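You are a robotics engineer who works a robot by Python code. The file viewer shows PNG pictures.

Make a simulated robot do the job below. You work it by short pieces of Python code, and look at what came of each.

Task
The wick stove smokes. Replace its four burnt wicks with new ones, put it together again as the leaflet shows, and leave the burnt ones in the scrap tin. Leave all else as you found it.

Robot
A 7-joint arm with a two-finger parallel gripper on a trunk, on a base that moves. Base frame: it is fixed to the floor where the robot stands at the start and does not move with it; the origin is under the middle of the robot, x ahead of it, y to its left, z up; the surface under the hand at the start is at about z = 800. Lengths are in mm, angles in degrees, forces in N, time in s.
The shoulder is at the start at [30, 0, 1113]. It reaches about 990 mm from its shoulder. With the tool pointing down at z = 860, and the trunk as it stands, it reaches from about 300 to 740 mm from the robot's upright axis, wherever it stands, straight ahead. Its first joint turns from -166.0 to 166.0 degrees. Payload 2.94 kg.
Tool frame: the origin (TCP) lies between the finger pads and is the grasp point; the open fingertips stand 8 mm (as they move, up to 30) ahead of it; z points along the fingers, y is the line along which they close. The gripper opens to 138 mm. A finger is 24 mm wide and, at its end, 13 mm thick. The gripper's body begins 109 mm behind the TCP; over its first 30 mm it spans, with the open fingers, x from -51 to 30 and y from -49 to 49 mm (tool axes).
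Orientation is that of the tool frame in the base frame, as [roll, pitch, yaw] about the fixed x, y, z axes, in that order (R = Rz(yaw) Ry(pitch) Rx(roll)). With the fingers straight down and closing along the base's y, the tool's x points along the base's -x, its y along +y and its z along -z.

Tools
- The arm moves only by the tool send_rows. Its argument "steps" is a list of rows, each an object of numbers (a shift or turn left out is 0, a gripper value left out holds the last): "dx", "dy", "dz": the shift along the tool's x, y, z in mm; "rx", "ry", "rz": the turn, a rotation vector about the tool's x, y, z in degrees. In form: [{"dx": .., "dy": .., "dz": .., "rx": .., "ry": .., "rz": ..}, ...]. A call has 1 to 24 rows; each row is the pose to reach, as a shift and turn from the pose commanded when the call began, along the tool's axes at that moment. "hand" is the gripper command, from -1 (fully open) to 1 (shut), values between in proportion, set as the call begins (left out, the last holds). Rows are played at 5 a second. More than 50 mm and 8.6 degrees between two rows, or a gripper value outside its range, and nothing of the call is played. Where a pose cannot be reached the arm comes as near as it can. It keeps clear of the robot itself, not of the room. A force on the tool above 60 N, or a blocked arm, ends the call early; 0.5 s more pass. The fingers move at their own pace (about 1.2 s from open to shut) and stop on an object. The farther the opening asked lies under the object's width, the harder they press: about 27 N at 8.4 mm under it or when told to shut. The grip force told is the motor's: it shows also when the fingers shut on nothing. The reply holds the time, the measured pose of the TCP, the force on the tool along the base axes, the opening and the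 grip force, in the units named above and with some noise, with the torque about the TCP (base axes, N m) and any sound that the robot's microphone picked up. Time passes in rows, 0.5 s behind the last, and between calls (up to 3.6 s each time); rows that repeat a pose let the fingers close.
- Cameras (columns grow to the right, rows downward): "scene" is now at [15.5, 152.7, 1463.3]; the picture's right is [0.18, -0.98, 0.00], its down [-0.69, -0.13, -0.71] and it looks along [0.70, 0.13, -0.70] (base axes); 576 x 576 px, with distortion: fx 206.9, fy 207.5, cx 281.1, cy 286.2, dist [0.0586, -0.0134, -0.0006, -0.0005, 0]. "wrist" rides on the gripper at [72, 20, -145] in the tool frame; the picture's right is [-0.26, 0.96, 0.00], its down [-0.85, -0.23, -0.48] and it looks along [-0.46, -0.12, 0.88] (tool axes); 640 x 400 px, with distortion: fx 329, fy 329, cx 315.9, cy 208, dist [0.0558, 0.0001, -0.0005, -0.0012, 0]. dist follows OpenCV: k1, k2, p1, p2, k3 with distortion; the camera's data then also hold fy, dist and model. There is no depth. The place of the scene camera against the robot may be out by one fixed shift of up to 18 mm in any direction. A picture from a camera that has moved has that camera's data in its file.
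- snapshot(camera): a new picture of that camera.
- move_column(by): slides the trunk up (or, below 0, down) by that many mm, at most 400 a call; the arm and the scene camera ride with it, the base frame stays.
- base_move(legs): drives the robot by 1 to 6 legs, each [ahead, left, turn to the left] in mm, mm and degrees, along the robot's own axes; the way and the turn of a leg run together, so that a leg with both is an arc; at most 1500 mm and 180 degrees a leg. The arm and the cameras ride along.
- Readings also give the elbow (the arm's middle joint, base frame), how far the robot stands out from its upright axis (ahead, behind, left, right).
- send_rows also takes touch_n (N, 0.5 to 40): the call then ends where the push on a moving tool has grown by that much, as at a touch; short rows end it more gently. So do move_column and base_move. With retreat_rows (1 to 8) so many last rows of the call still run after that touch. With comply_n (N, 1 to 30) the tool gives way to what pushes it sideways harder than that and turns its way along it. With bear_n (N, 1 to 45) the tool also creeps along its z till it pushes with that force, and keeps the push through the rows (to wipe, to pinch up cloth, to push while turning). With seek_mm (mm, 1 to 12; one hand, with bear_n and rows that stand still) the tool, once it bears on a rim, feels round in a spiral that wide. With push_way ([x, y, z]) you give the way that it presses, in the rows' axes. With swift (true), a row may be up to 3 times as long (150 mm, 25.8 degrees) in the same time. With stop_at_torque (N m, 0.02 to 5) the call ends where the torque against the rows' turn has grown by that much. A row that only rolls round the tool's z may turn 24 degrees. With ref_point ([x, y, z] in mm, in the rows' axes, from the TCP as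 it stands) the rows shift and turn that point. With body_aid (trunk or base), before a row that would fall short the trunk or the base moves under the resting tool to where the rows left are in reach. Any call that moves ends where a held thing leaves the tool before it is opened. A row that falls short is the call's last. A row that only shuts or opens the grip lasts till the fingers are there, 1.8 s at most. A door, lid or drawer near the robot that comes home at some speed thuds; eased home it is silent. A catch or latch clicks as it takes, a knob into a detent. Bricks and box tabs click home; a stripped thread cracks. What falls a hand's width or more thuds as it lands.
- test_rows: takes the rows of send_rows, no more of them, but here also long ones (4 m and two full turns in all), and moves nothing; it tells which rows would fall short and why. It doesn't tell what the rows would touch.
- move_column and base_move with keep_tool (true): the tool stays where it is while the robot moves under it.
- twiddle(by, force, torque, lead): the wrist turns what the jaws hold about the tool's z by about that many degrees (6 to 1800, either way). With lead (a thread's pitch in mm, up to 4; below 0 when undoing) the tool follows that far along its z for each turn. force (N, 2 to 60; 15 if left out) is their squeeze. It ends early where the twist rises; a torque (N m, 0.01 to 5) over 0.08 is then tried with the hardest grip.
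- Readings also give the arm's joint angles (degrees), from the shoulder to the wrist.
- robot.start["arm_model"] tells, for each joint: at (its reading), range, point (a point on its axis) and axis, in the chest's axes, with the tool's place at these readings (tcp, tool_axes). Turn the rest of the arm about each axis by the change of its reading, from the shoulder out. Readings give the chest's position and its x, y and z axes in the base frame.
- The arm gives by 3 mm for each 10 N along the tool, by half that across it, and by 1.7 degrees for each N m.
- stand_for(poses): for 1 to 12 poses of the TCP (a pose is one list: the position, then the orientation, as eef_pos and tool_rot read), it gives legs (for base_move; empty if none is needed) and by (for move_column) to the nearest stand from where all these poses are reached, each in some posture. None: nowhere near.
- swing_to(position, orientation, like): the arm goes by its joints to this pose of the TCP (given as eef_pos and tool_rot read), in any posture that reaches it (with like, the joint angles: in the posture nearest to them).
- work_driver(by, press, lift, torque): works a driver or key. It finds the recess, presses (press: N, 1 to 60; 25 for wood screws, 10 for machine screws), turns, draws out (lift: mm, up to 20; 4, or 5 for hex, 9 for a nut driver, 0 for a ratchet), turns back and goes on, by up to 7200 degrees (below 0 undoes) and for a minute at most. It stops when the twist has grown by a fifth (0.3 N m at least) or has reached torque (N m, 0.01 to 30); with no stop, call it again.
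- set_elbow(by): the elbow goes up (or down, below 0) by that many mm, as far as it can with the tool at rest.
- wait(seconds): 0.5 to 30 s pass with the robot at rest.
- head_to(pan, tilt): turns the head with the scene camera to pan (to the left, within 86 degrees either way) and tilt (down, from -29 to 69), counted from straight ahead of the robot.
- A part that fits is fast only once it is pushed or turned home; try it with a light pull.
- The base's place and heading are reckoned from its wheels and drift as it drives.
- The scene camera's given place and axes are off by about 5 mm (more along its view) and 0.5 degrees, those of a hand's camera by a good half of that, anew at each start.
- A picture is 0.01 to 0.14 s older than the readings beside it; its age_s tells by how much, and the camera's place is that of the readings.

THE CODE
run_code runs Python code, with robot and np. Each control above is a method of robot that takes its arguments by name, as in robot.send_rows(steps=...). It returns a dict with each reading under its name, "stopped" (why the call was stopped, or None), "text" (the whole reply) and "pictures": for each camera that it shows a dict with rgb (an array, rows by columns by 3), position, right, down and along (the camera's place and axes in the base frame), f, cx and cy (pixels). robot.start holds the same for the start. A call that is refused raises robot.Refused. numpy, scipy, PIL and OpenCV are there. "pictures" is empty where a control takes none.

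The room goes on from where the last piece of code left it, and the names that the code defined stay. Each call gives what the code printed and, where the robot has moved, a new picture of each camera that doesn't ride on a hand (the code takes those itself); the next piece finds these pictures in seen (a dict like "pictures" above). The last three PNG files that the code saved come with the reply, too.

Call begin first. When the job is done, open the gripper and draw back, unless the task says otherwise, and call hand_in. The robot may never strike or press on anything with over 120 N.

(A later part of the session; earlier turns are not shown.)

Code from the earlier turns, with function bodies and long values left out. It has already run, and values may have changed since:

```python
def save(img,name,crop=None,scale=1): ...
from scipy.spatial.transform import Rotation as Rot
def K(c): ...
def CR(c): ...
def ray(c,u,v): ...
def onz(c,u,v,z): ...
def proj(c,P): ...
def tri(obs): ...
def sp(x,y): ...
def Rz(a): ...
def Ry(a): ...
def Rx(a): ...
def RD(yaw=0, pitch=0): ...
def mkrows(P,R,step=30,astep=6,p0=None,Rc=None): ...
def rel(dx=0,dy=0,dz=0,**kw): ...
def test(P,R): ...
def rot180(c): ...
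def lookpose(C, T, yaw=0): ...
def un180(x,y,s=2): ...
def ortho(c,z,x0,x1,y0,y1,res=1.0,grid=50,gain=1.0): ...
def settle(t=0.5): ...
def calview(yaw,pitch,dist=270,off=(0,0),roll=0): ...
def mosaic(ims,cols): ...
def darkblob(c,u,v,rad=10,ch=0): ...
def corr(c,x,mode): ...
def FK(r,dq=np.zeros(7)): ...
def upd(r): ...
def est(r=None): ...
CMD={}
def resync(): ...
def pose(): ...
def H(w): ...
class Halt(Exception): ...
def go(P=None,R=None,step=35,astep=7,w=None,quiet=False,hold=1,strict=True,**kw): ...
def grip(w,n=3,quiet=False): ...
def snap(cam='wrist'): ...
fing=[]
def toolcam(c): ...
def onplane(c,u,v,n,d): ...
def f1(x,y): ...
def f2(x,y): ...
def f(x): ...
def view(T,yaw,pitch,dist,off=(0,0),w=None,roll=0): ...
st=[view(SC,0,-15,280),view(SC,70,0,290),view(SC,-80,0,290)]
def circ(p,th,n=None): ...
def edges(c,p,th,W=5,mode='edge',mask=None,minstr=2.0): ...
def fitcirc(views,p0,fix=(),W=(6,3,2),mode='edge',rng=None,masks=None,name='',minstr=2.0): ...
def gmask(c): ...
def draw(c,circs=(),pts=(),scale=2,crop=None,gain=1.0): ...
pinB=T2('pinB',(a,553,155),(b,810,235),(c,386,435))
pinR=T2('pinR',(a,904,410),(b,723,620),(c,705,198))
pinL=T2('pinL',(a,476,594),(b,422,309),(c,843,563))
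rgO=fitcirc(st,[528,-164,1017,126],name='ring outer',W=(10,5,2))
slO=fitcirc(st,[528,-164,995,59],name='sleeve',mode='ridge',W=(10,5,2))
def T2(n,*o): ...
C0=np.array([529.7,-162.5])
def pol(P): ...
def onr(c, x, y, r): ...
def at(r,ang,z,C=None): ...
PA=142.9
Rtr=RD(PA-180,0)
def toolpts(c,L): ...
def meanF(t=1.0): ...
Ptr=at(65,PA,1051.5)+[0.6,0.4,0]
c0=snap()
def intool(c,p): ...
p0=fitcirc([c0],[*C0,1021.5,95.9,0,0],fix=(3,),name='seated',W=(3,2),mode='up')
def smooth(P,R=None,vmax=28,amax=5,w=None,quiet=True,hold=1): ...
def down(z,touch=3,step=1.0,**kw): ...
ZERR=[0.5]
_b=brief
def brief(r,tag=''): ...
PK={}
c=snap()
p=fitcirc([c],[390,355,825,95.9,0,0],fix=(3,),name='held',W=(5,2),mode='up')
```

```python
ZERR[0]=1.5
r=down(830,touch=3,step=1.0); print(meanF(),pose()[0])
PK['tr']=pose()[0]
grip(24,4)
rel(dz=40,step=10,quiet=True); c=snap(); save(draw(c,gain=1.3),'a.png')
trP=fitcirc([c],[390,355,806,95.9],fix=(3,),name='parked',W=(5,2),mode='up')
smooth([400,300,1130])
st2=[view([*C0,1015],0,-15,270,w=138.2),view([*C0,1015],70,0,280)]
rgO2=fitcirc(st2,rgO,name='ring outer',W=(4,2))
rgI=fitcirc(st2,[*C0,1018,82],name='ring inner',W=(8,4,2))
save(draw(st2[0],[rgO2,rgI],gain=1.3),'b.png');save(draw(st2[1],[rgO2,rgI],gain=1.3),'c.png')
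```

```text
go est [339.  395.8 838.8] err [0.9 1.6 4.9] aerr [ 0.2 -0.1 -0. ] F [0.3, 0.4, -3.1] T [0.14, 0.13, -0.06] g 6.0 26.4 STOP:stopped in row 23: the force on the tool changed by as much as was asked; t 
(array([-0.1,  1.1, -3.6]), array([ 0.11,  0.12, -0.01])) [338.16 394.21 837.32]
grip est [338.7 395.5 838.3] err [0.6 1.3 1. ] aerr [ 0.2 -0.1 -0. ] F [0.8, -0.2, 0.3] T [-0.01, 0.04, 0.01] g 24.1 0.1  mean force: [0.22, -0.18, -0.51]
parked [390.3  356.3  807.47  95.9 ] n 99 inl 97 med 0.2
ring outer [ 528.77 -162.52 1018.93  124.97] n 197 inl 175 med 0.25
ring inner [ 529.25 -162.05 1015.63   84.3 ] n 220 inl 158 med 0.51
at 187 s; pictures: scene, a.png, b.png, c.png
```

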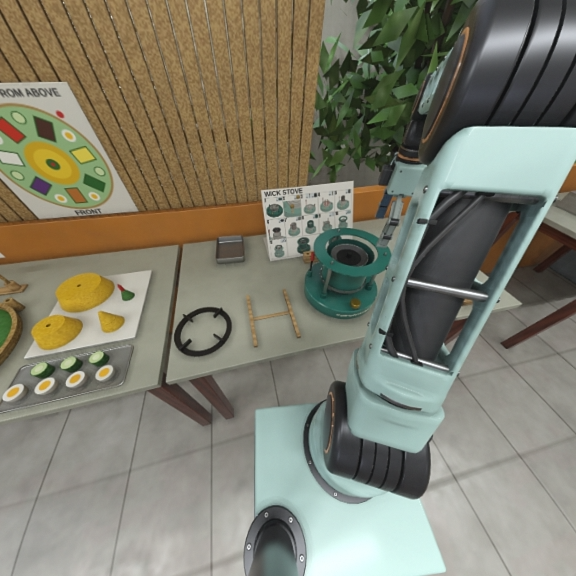

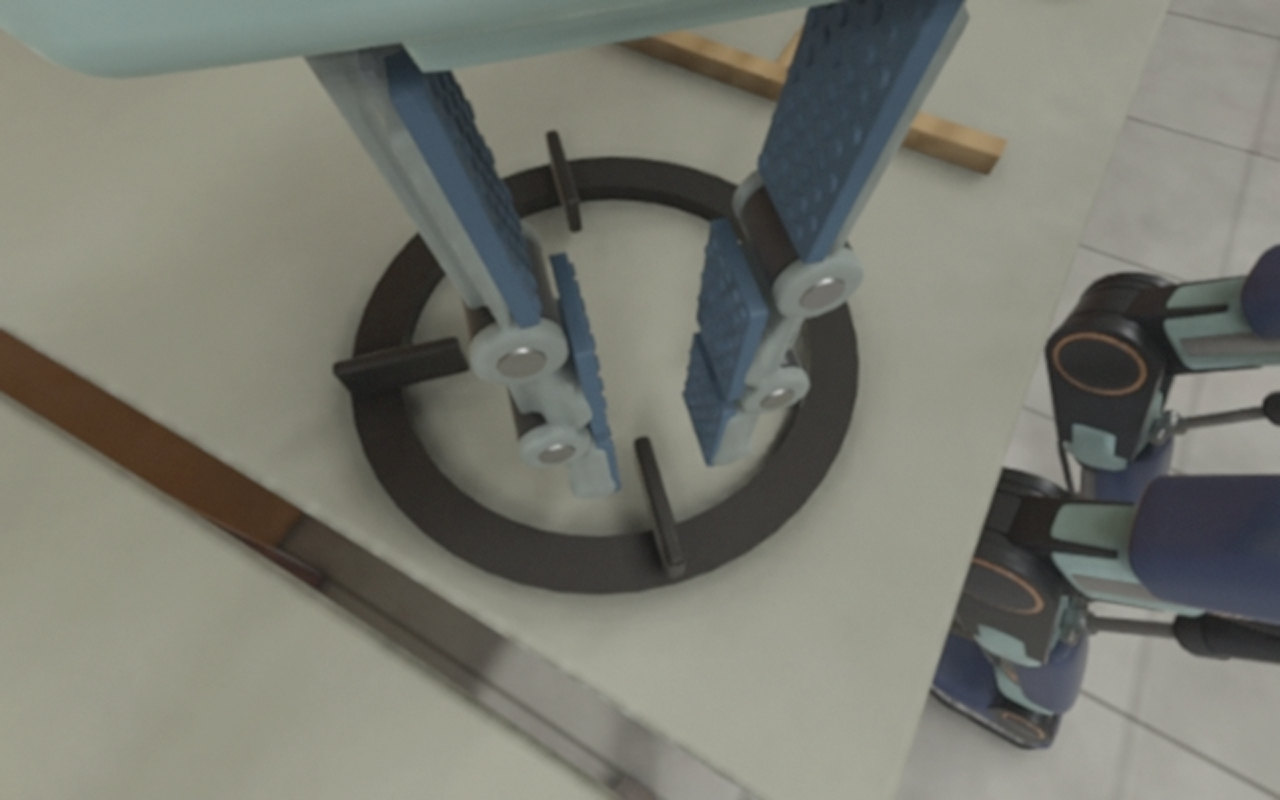

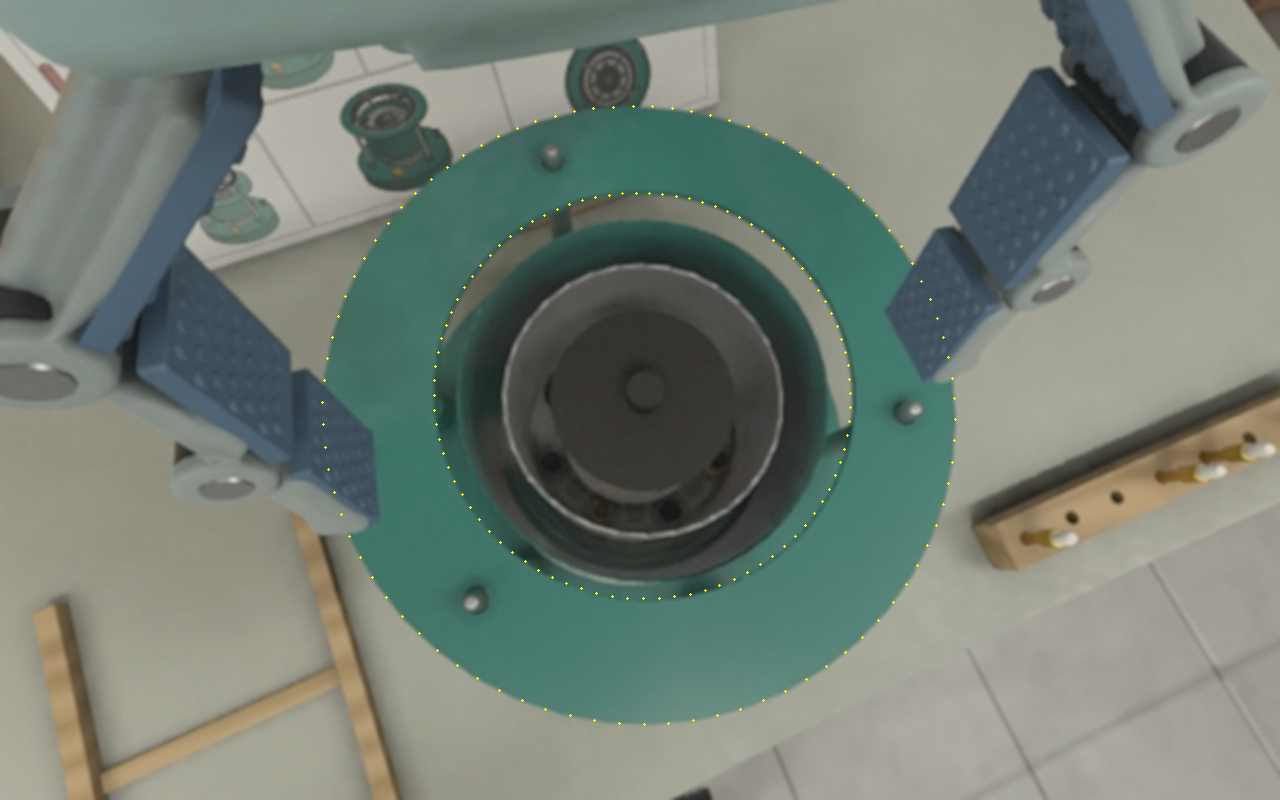

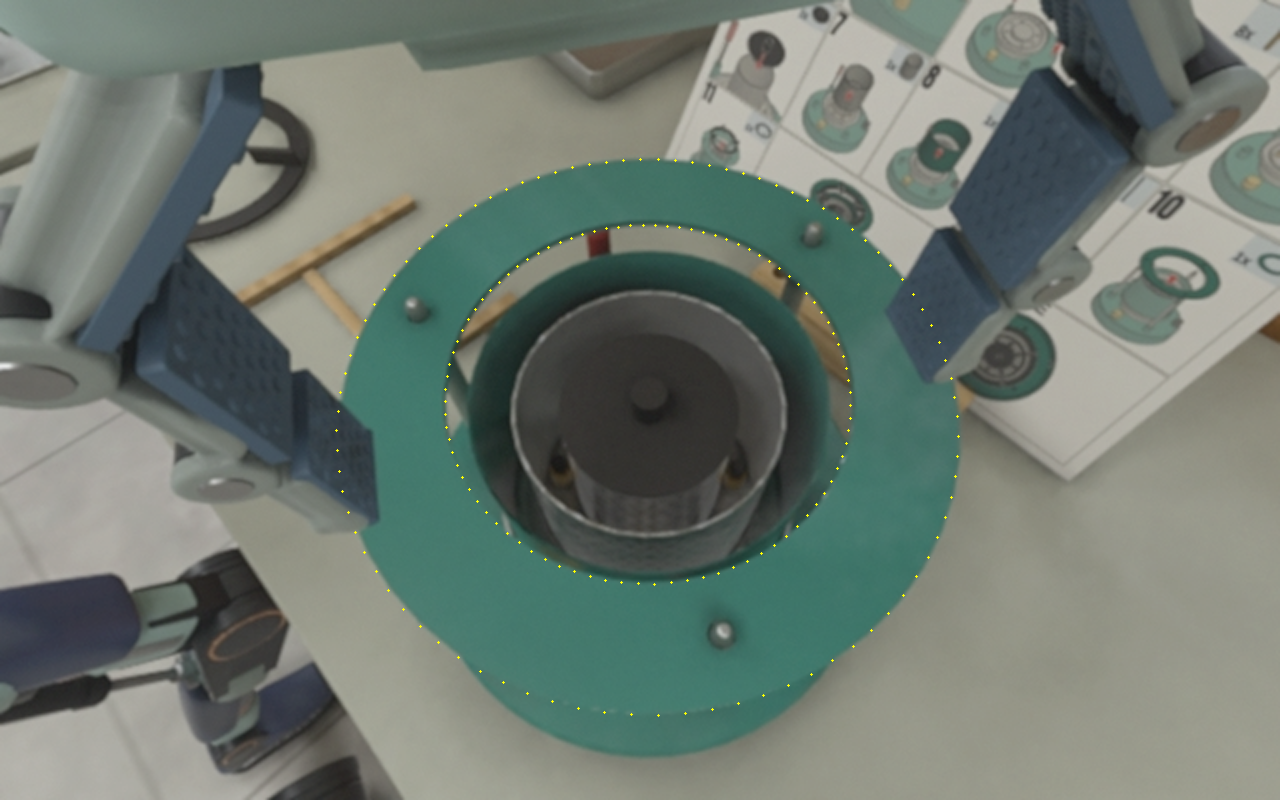

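```python
rgI=fitcirc(st2,[*C0,1017.5,85],fix=(0,1,2),name='ring inner',W=(4,2),rng=[(-90,90),(-20,160)])
RA=188.1; Rrg=RD(RA-270,0)
Prg=at(104.6,RA,1037)
smooth(Prg+[0,0,80],Rrg,w=54)
smooth(Prg+[0,0,25],Rrg,quiet=False,hold=3)
c=snap(); p=fitcirc([c],rgO,fix=(2,3),name='ring outer',W=(4,2))
save(draw(c,[rgO,rgI],[pinB,pinL,pinR],gain=1.3),'a.png')
```

```text
ring inner [ 529.7  -162.5  1017.5    82.66] n 158 inl 134 med 0.31
smooth est [ 425.5 -175.7 1061.7] err [-0.7  1.6 -0.3] aerr [ 0.   0.  -0.3] F [0.3, -0.1, 0.1] T [0.01, 0.02, 0.0] g 54.3 0.2  mean force: [0.21, -0.33, -0.29]
ring outer [ 529.71 -162.49 1017.99  125.51] n 53 inl 53 med 0.23
at 199 s; pictures: scene, a.png
```

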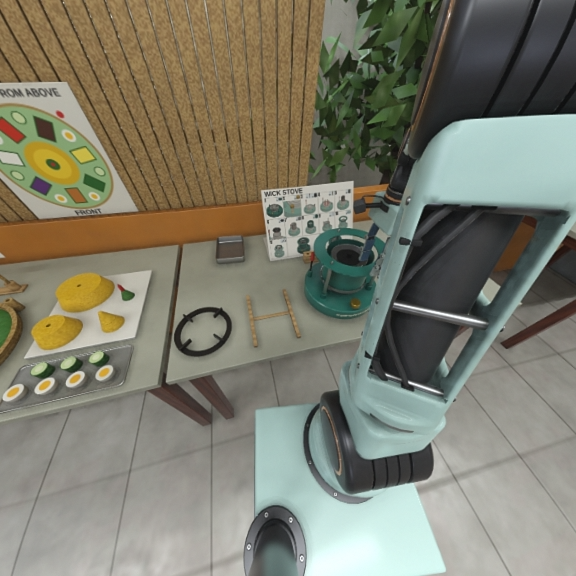

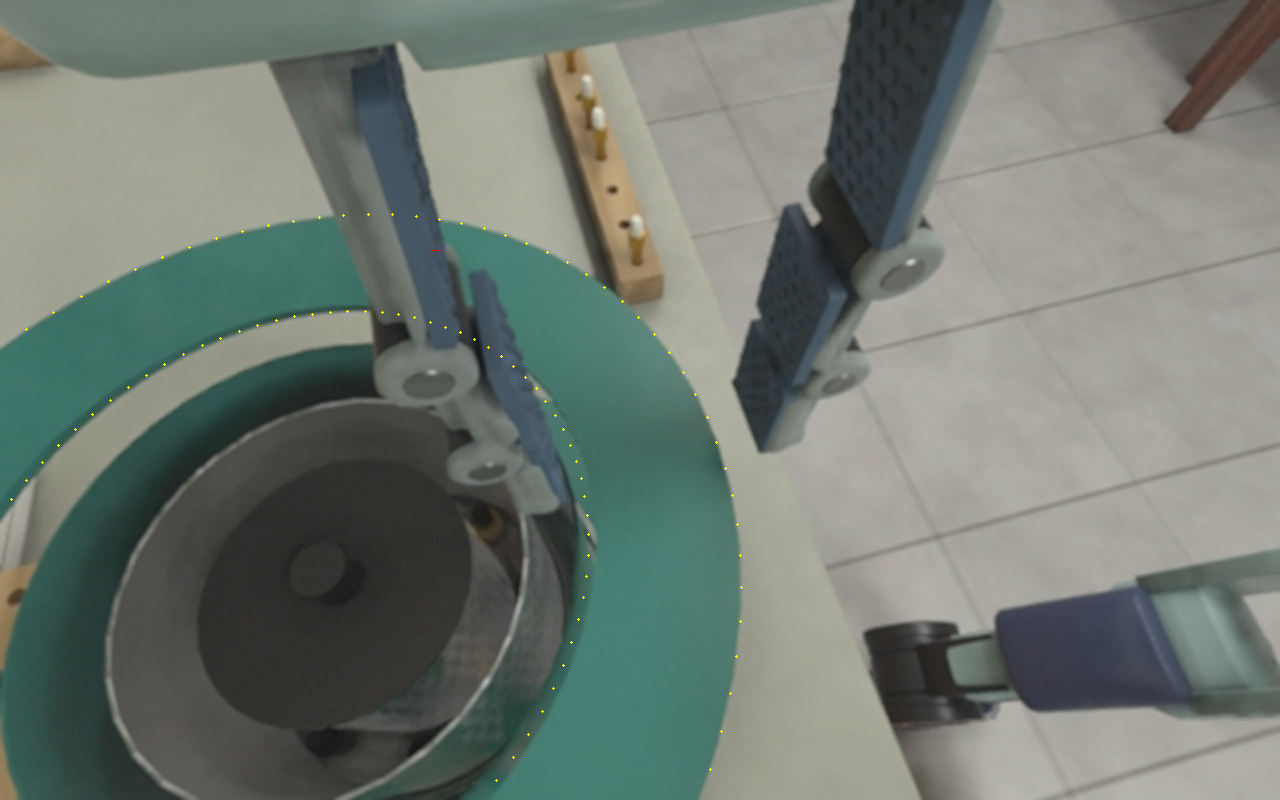

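```python
Prg=at(104.3,RA,1037)+[0.5,-1.2,0.3]; Rrg=RD(RA-270+0.25,0)
go(Prg+[0,0,15],Rrg,step=5,hold=2)
r=go(Prg,Rrg,step=3,touch_n=4)
grip(45,3); grip(39,3); grip(0,5)
print(meanF())
rg0=snap(); p0=fitcirc([rg0],[*rgO,0,0],fix=(3,),name='ring',W=(4,2)); print(intool(rg0,p0))
rel(dz=3,step=1,hold=3,touch_n=12); print(meanF())
c=snap(); p=fitcirc([c],p0+[0,0,2,0,0,0],fix=(3,),name='ring',W=(4,2)); print(intool(c,p))
save(draw(rg0,[p0],[pinB,pinL,pinR],gain=1.3),'a.png');save(draw(c,[p],gain=1.3),'b.png')
```

```text
go est [ 426.3 -178.1 1052.9] err [-0.6  0.3  0.6] aerr [ 0.1  0.  -0.1] F [-0.1, 0.4, -0.7] T [-0.01, 0.01, 0.01] g 54.3 0.0  mean force: [-0.47, -0.23, -0.18]
go est [ 426.2 -178.2 1037.2] err [-0.8  0.2 -0.1] aerr [ 0.1  0.1 -0.1] F [-0.4, 0.5, -0.9] T [0.01, -0.01, -0.03] g 53.9 0.1  
grip est [ 426.2 -178.2 1037.2] err [-0.8  0.2 -0.1] aerr [ 0.1  0.1 -0.1] F [-0.5, 0.1, 0.4] T [-0.04, -0.01, 0.0] g 44.9 0.0  mean force: [-0.06, -0.09, 0.01]
grip est [ 426.2 -178.2 1037.2] err [-0.8  0.2 -0.1] aerr [ 0.1  0.1 -0.1] F [0.2, 0.1, -0.2] T [-0.02, -0.02, 0.0] g 39.2 0.0  mean force: [0.11, 0.14, -0.13]
grip est [ 426.3 -178.2 1037.6] err [-0.6  0.2  0.3] aerr [ 0.1 -0.  -0.1] F [0.2, 0.7, 1.1] T [-0.01, -0.01, -0.02] g 36.5 26.8  mean force: [0.66, -0.14, 0.12]
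(array([0.1, 0.8, 0. ]), array([-0.02, -0.02, -0.04]))
ring [ 528.62 -163.59 1018.29  125.51    0.42    0.04] n 48 inl 45 med 0.21
(array([ -0.13, 103.45,  19.52]), array([-0.34,  0.  ]))
go est [ 426.1 -177.7 1039.2] err [-0.8  0.7 -1.1] aerr [-0.   0.4 -0. ] F [1.5, 0.1, -2.6] T [-0.02, 0.21, -0.05] g 36.5 26.4  mean force: [0.78, 0.36, -2.85]
(array([ 1.8,  0.8, -2.5]), array([-0.03,  0.22, -0.01]))
ring [ 528.61 -163.65 1019.38  125.51    0.28    0.4 ] n 47 inl 46 med 0.19
(array([ -0.17, 103.41,  19.58]), array([-0.33, -0.02]))
at 208 s; pictures: scene, a.png, b.png
```

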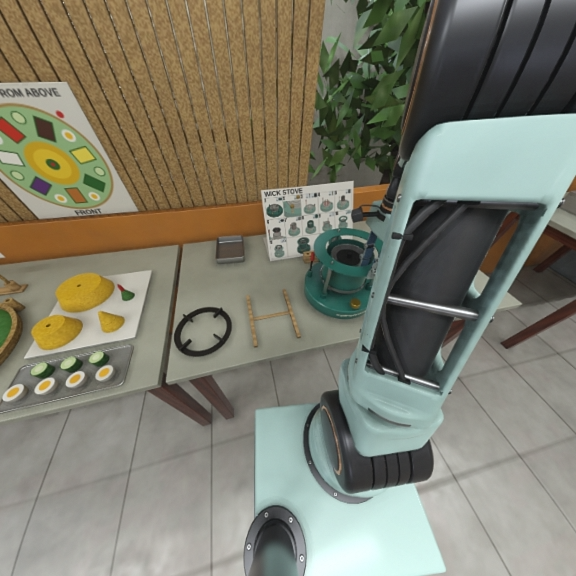

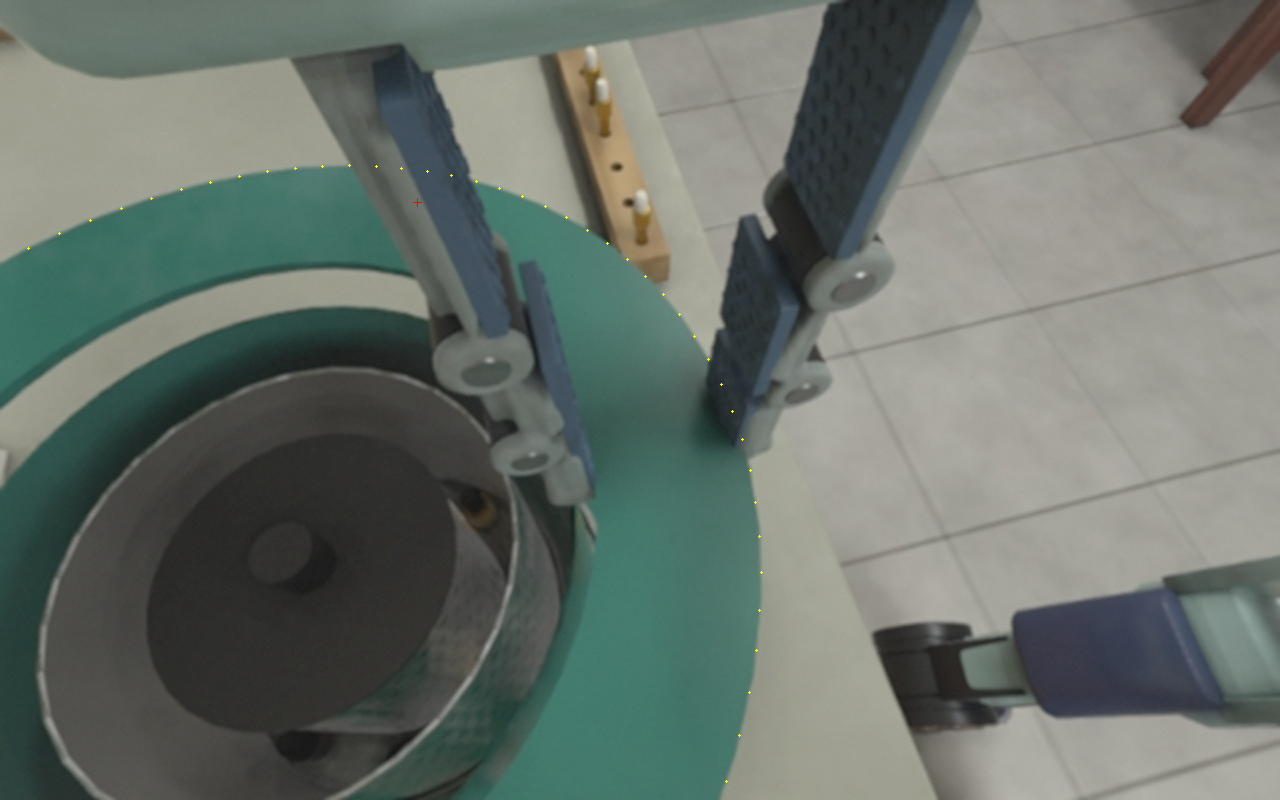

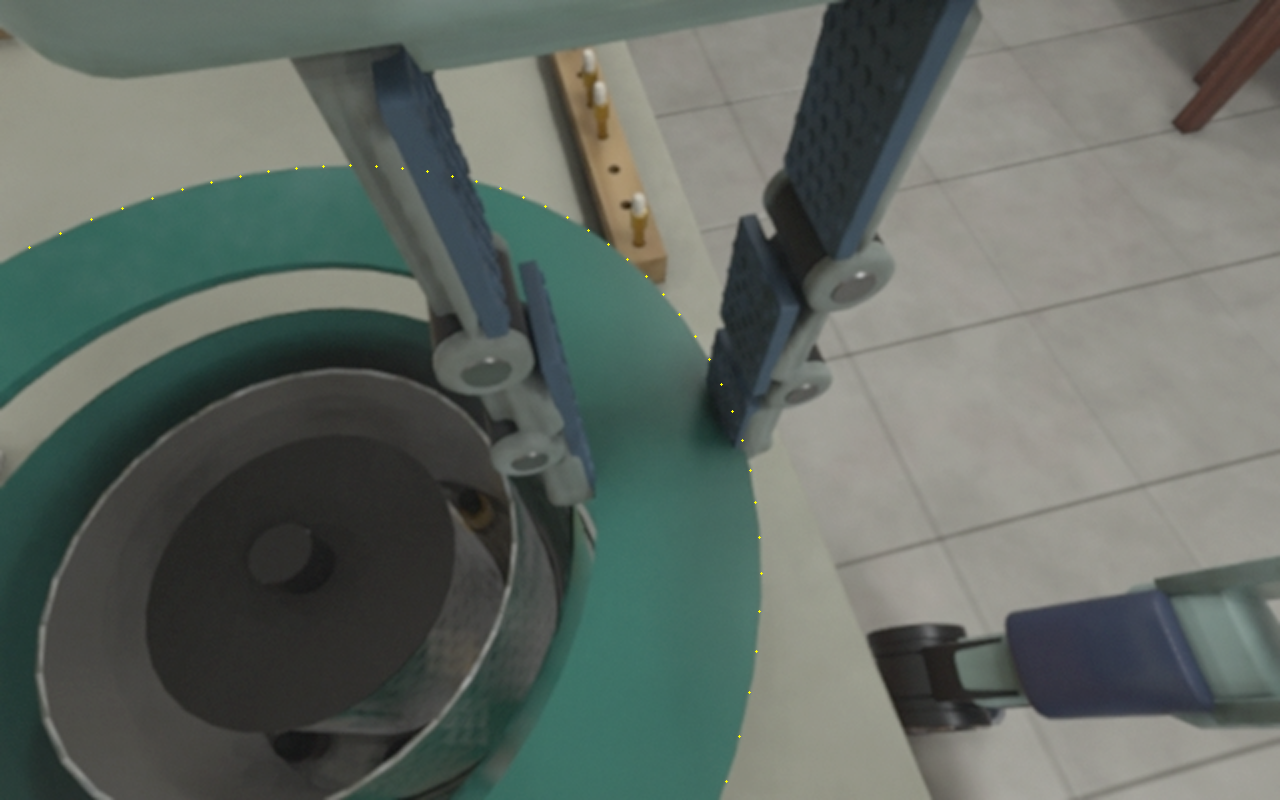

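```python
rel(dz=6,step=1,hold=3,touch_n=8); print(meanF())
rel(dz=12,step=1.5,hold=3,touch_n=8); print(meanF())
rg1=snap(); p=fitcirc([rg1],p0+[0,0,20,0,0,0],fix=(3,),name='ring',W=(4,2)); print(intool(rg1,p))
rel(dz=40,step=8,hold=2)
c=snap()
save(draw(rg1,[p],[pinB,pinL,pinR],gain=1.3),'a.png');save(draw(c,[],[pinB,pinL,pinR],gain=1.3),'b.png')
r=robot.head_to(pan=-20,tilt=45)
sc=snap('scene'); save(sc,'c.png',crop=(200,150,400,350),scale=4)
```

```text
go est [ 426.3 -178.  1045.1] err [-0.7  0.4 -1.2] aerr [-0.1  0.5 -0.1] F [0.2, -0.4, -2.2] T [-0.05, 0.33, -0.02] g 36.5 26.5  mean force: [0.06, 0.14, -3.03]
(array([ 0.3, -0.1, -3.6]), array([-0.07,  0.31, -0.04]))
go est [ 426.  -178.1 1058.9] err [-1.   0.3  0.6] aerr [ 0.3 -0.1  0. ] F [0.1, 0.6, -2.6] T [0.0, 0.3, -0.01] g 36.5 27.1  mean force: [0.02, 0.08, -2.88]
(array([-0.4,  0.4, -2.6]), array([-0.04,  0.31, -0.02]))
ring [ 528.22 -163.59 1038.28  125.51    0.52    0.16] n 47 inl 44 med 0.2
(array([ -0.13, 103.32,  20.21]), array([-0.2 ,  0.11]))
go est [ 425.9 -178.3 1097.2] err [-1.1  0.1 -1.1] aerr [ 0.4 -0.  -0. ] F [0.6, -0.1, -0.5] T [-0.01, -0.01, -0.01] g 0.0 17.9  mean force: [-0.12, 0.38, 0.26]
at 217 s; pictures: scene, a.png, b.png, c.png
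```

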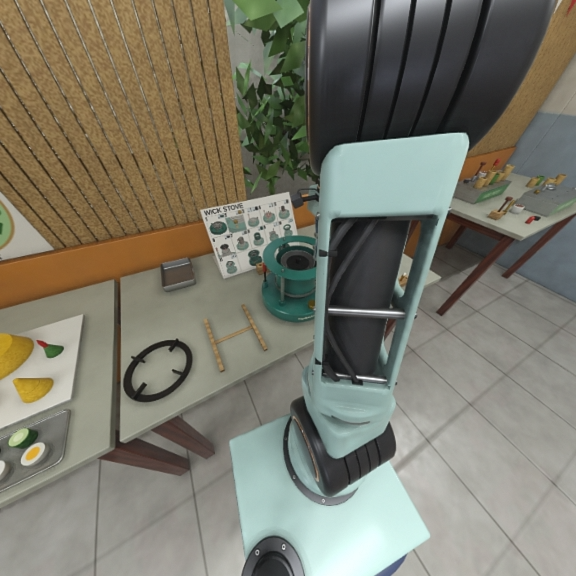

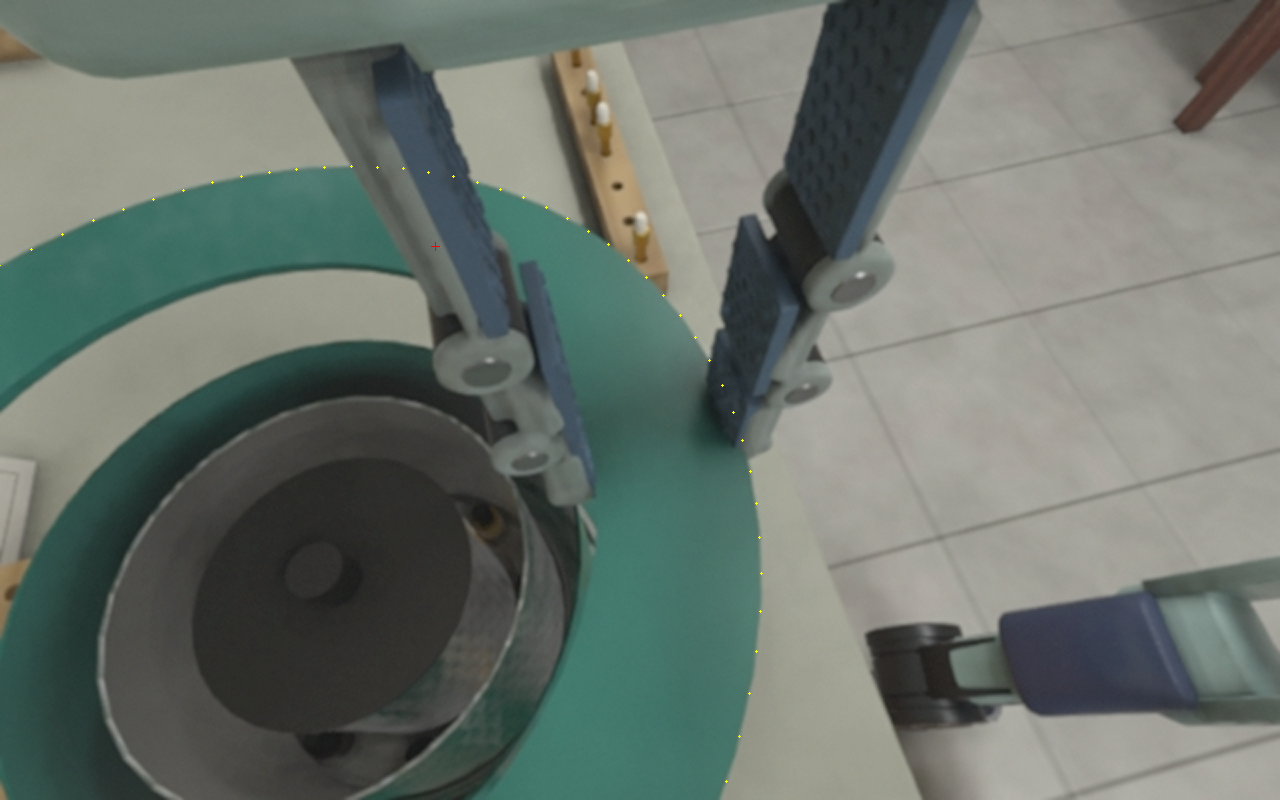

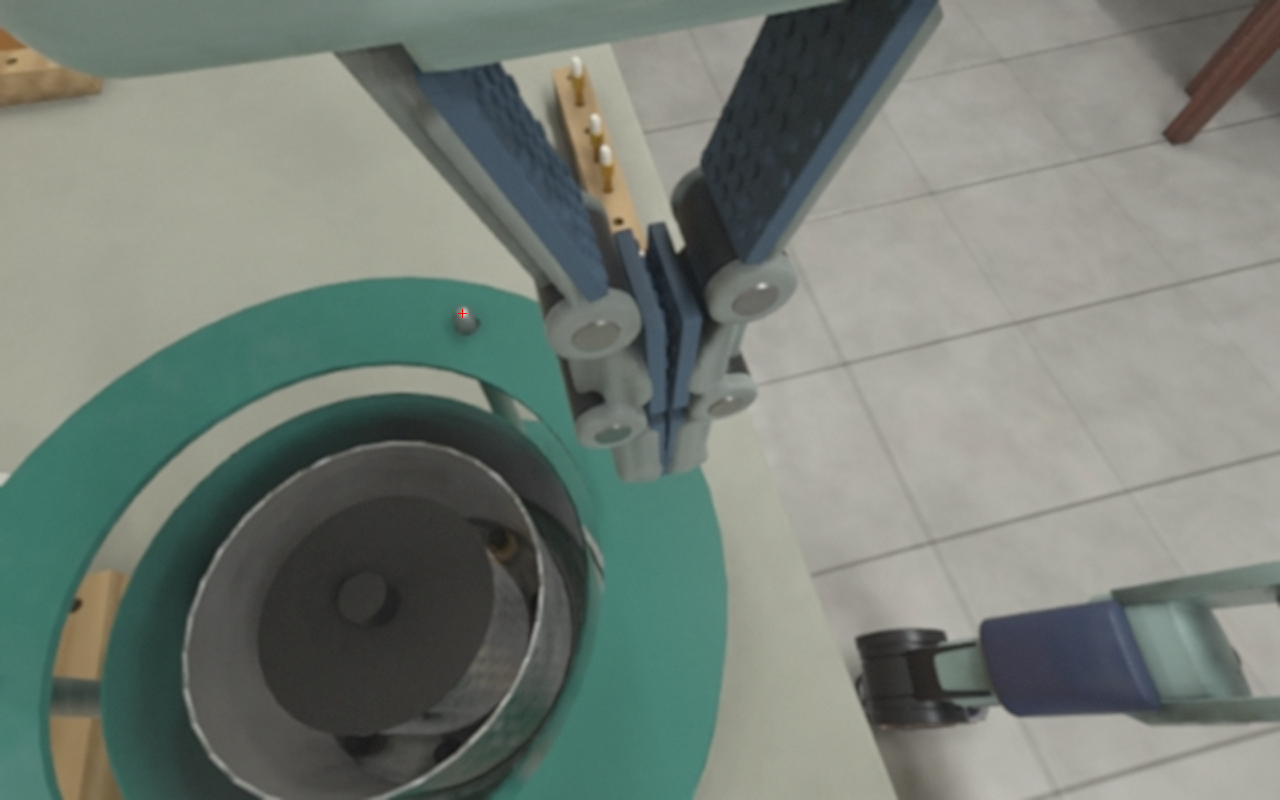

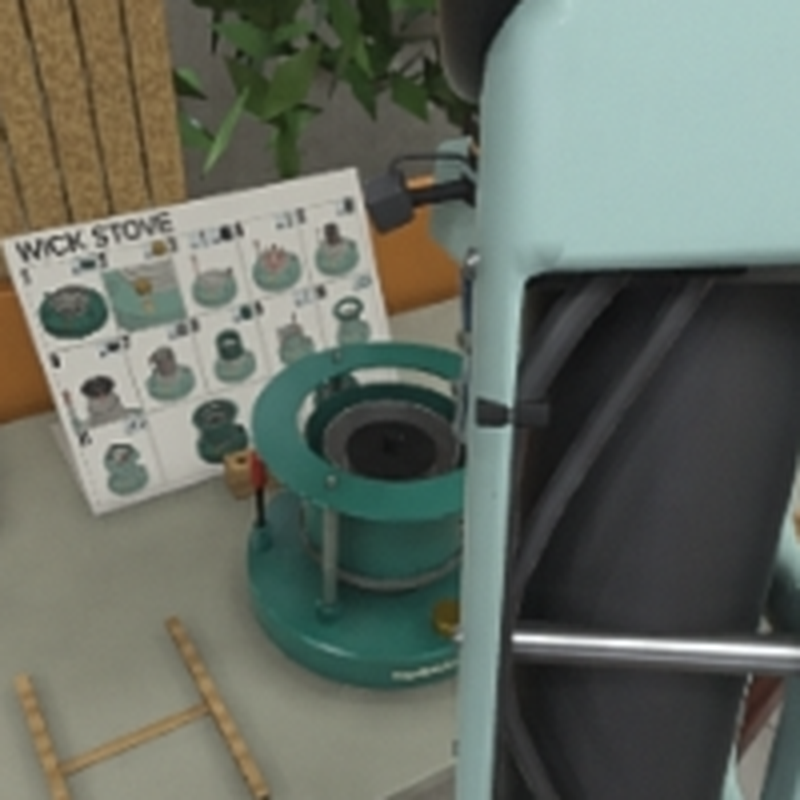

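```python
robot.head_to(pan=-5,tilt=48)
st3=[view([*C0,1015],-80,0,290,w=138.2),view([*C0,1015],0,-15,280),view([*C0,1015],70,0,290)]
rgO3=fitcirc(st3,[*rgO,0,0],name='ring outer',W=(6,4,2))
fitcirc(st,[*rgO,0,0],name='ring outer at start',W=(4,2))
fitcirc(st3,slO,name='sleeve',mode='ridge',W=(4,2))
shT=fitcirc(st3,[*C0,1002.5,78.5],name='shield top',mode='up',W=(4,2),rng=[(-150,-40),(-70,50),(-5,115)],fix=(0,1))
fitcirc(st3,[*C0,1016,84],name='ring inner far',mode='down',W=(4,2),rng=[(-150,-40),(-70,50),(-5,115)],fix=(0,1))
for c,n in zip(st3,'abc'): save(draw(c,[rgO],[pinB,pinL,pinR],gain=1.3),n+'.png')
```

```text
ring outer [ 529.64 -162.27 1017.65  125.65    0.02    0.14] n 294 inl 286 med 0.25
ring outer at start [ 529.69 -162.52 1018.    125.51   -0.06    0.05] n 302 inl 285 med 0.23
sleeve [ 529.28 -162.24  992.79   60.78] n 360 inl 360 med 0.23
shield top [ 529.7  -162.5  1002.91   78.37] n 165 inl 154 med 0.22
ring inner far [ 529.7  -162.5  1014.77   84.09] n 151 inl 144 med 0.24
at 226 s; pictures: scene, a.png, b.png, c.png
```

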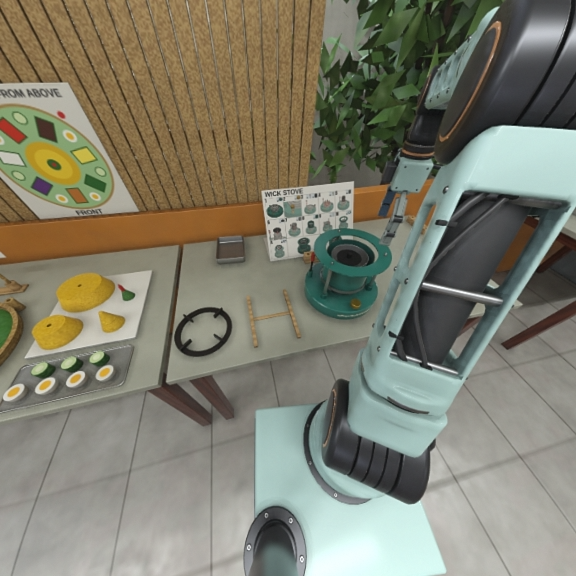

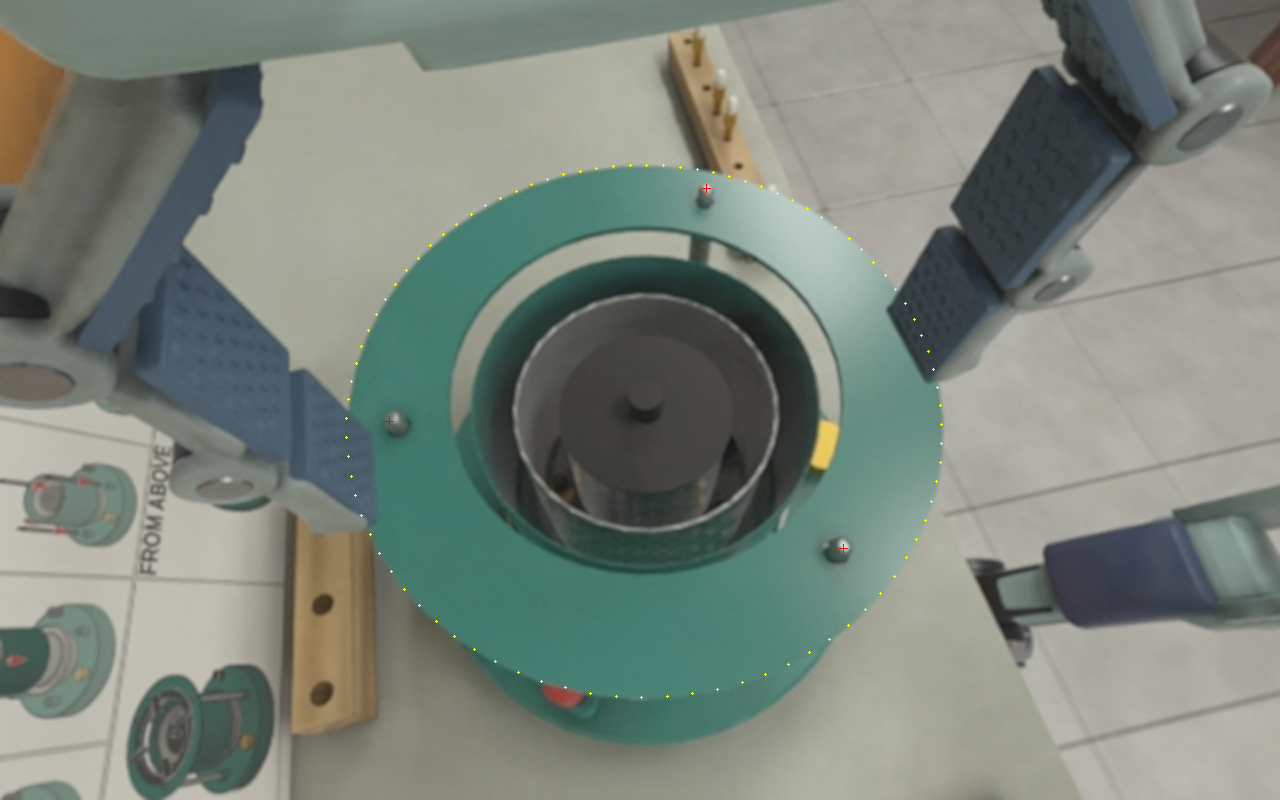

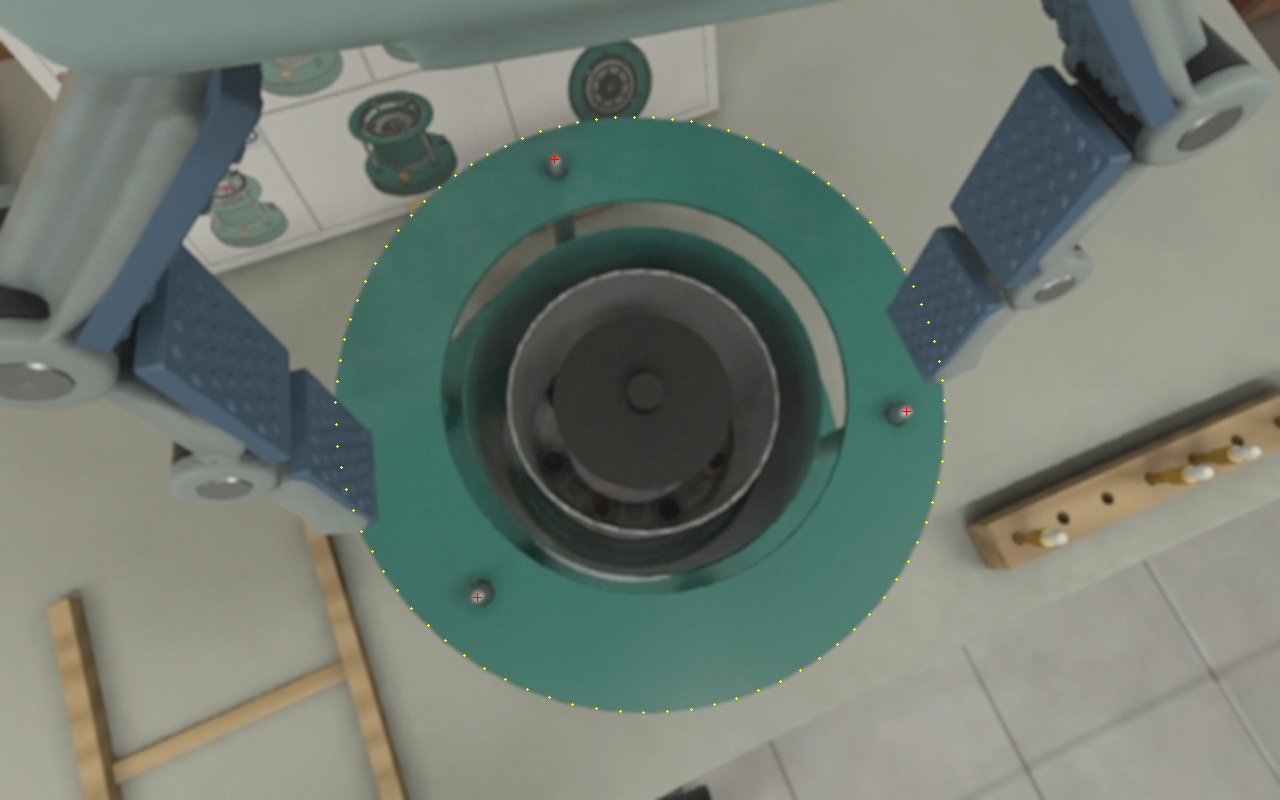

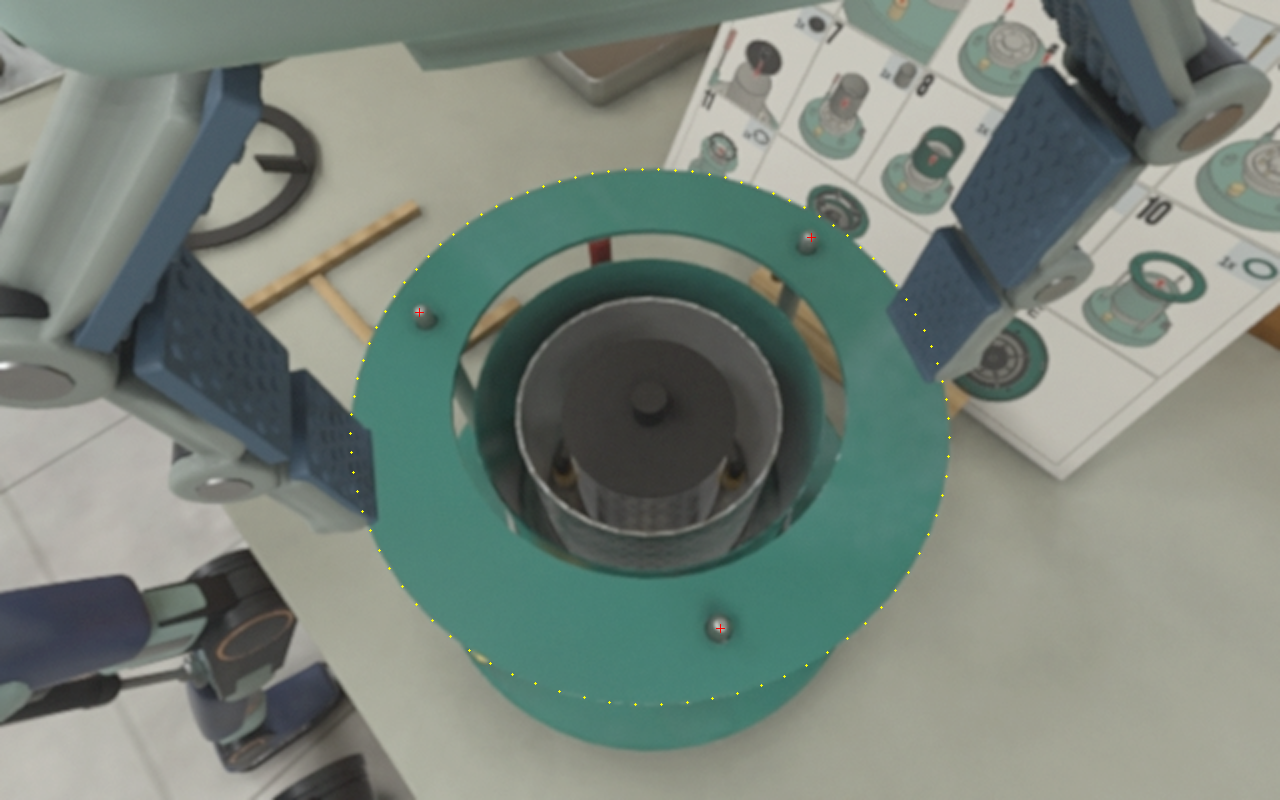

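```python
cr=(230,140,450,270)
save(np.vstack([draw(rg0,scale=5,crop=cr,gain=1.6),draw(fing[4],scale=5,crop=cr,gain=1.2)]),'a.png')
save(np.vstack([draw(rg1,scale=5,crop=cr,gain=1.6),draw(c0,scale=5,crop=cr,gain=1.6)]),'b.png')
```

```text
at 226 s; pictures: a.png, b.png
```

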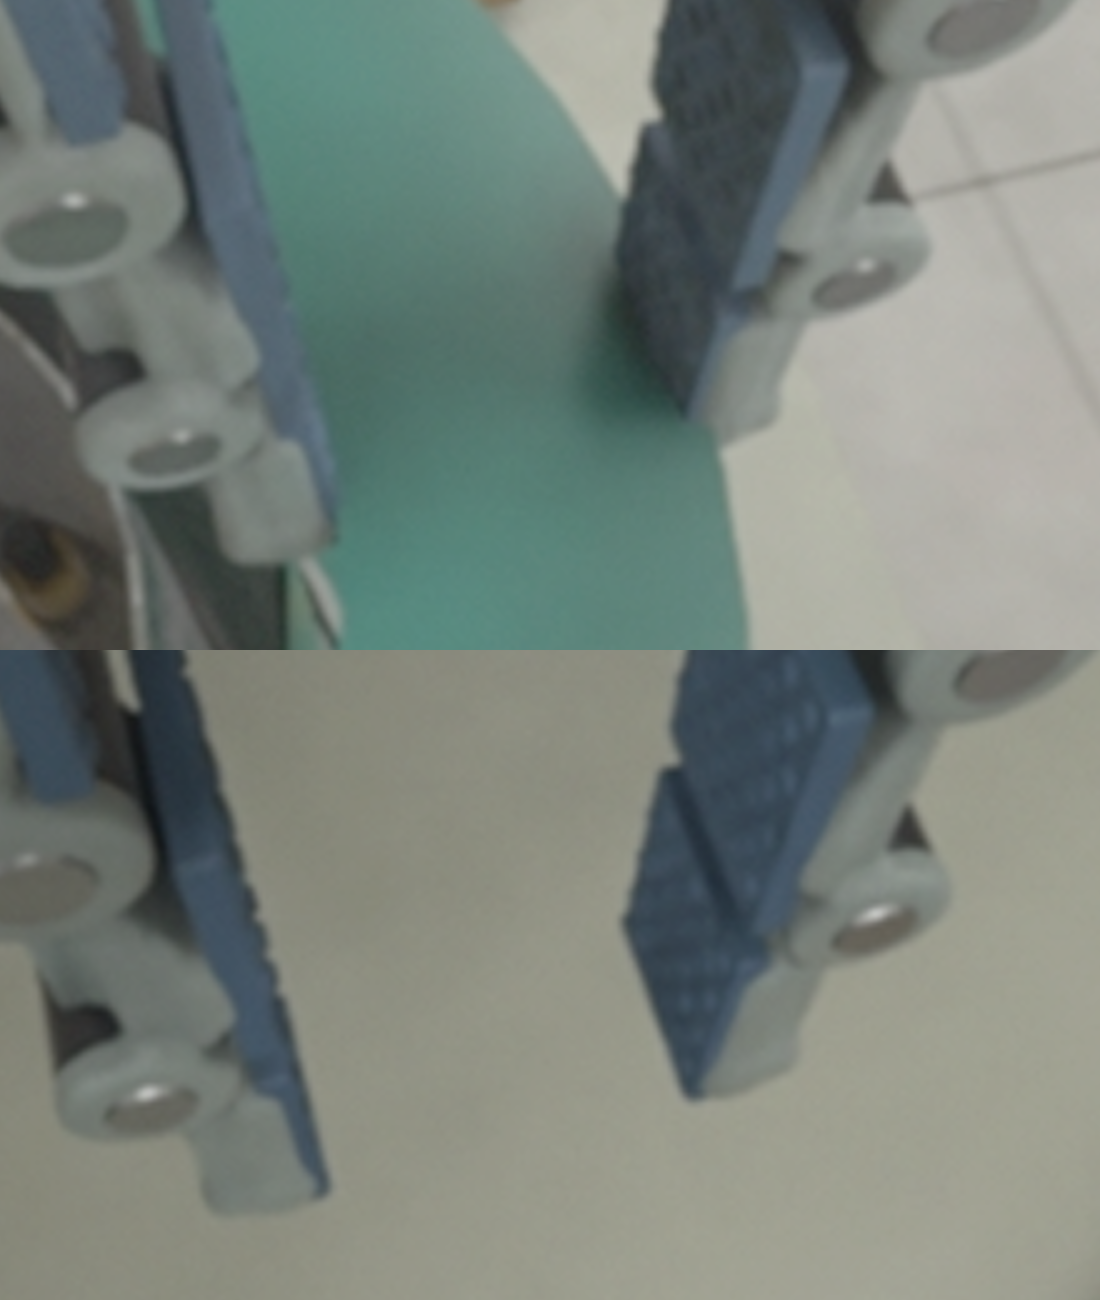

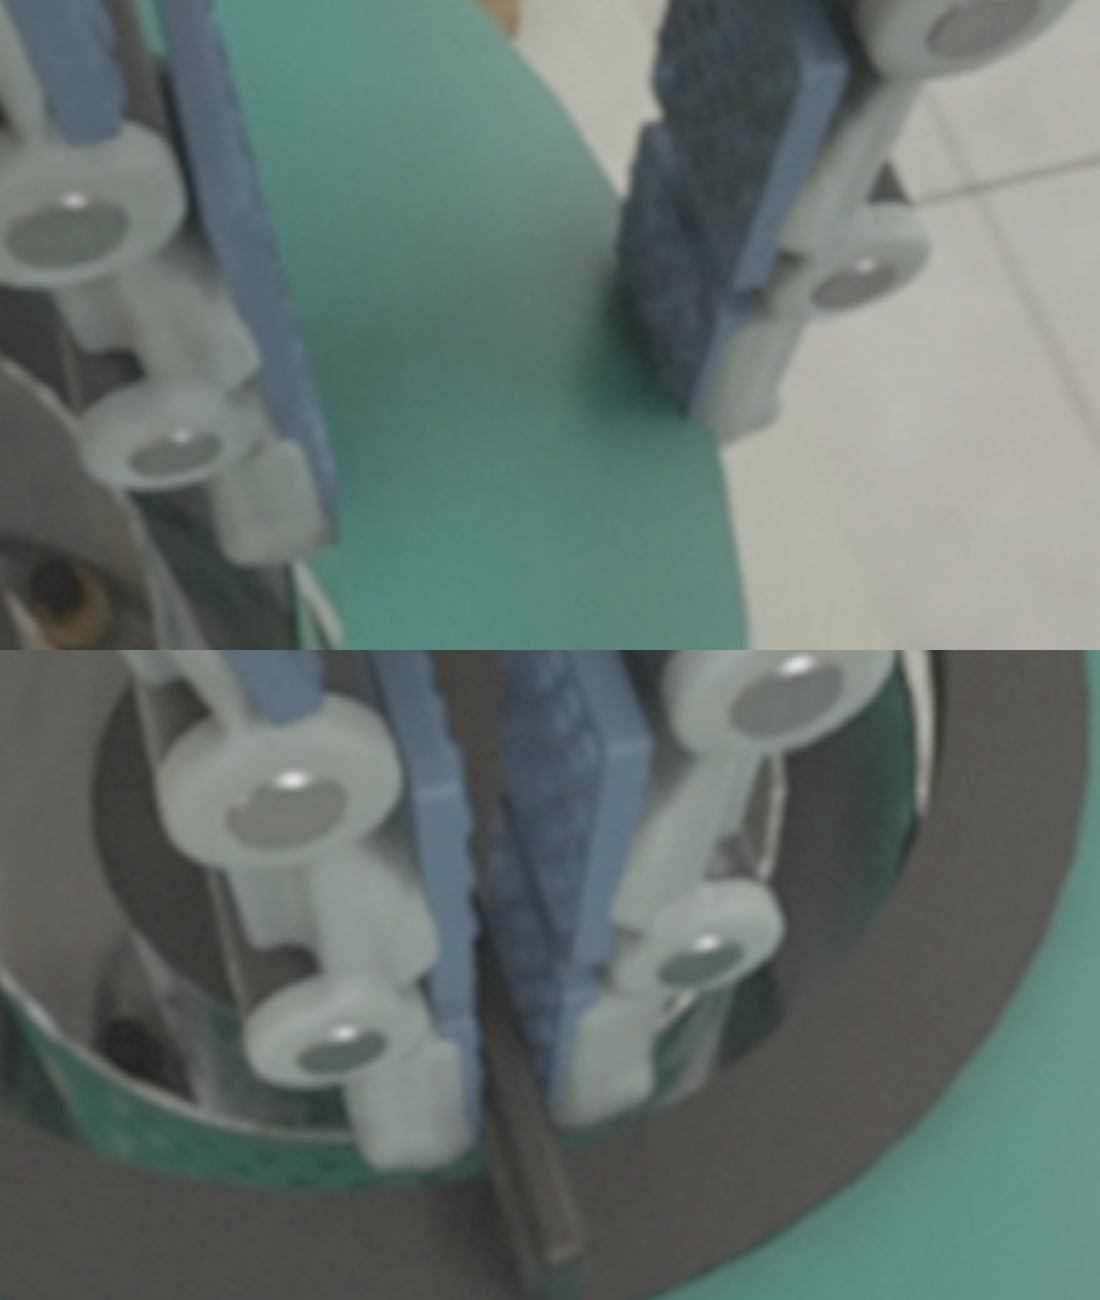

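```python
def ringpose(th,dmid,C=None,z=1016.5,ang=RA):
    R=RD(ang-270+0.25,0)@Rx(th); M=at(104.5,ang,z,C)
    return M-R[:,2]*(27.9-dmid),R
OFFr=np.array([0.5,-0.9,0.0])
def meanT(n=4):
    T=[];F=[]
    for i in range(n):
        r=upd(robot.wait(seconds=0.5)); T.append(r['ft_torque']); F.append(r['wrist_force'])
    return np.mean(F,0),np.mean(T,0)
tang=np.array([np.cos(np.radians(RA-90)),np.sin(np.radians(RA-90)),0])
def trial(th,dmid,ask,lifts=(2,2)):
    P,R=ringpose(th,dmid); P=P+OFFr
    go(P+[0,0,22],R,step=10,w=50,quiet=True,hold=2)
    r=go(P,R,step=3,touch_n=3,quiet=True)
    if r['stopped']: raise Halt('touch')
    grip(42,3,quiet=True); r=grip(ask,5,quiet=True); F,T=meanT(2)
    print('th',th,'ask',ask,'g',r['grip_width'],r['finger_force'],'F',F,'T',T@tang)
    for l in lifts:
        r=rel(dz=l,step=0.5,quiet=True); F,T=meanT(3); print('   lift',l,'g',r['grip_width'],r['finger_force'],'F',F,'T',round(T@tang,3))
    go(P,R,step=1,quiet=True); grip(50,3,quiet=True); go(P+[0,0,22],R,step=6,quiet=True)
P,R=ringpose(0,8.5); smooth(P+[0,0,80],R,w=50); smooth(P+[0,0,25],R)
trial(0,8.5,34)
trial(10,7.5,34)
```

```text
th 0 ask 34 g 36.2 6.4 F [1.6  0.45 0.5 ] T -0.05940141946299347
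   lift 2 g 36.2 6.7 F [-0.3  -0.17 -1.73] T 0.063
   lift 2 g 36.2 7.3 F [ 0.1  -0.63 -1.83] T 0.063
go est [ 429.6 -176.9 1037. ] err [-0.7  0.7  0.5] aerr [-0.1 -0.2 -0. ] F [-0.2, -1.1, 0.9] T [0.01, -0.01, -0.01] g 49.8 0.0 STOP:stopped in row 9: the force on the tool changed by as much as was asked; th 
Traceback (most recent call last):
  File "code34", line 24, in <module>
    trial(10,7.5,34)
    ~~~~~^^^^^^^^^^^
  File "code34", line 16, in trial
    if r['stopped']: raise Halt('touch')
                     ^^^^^^^^^^^^^^^^^^^
Halt: touch
at 256 s; pictures: scene
```

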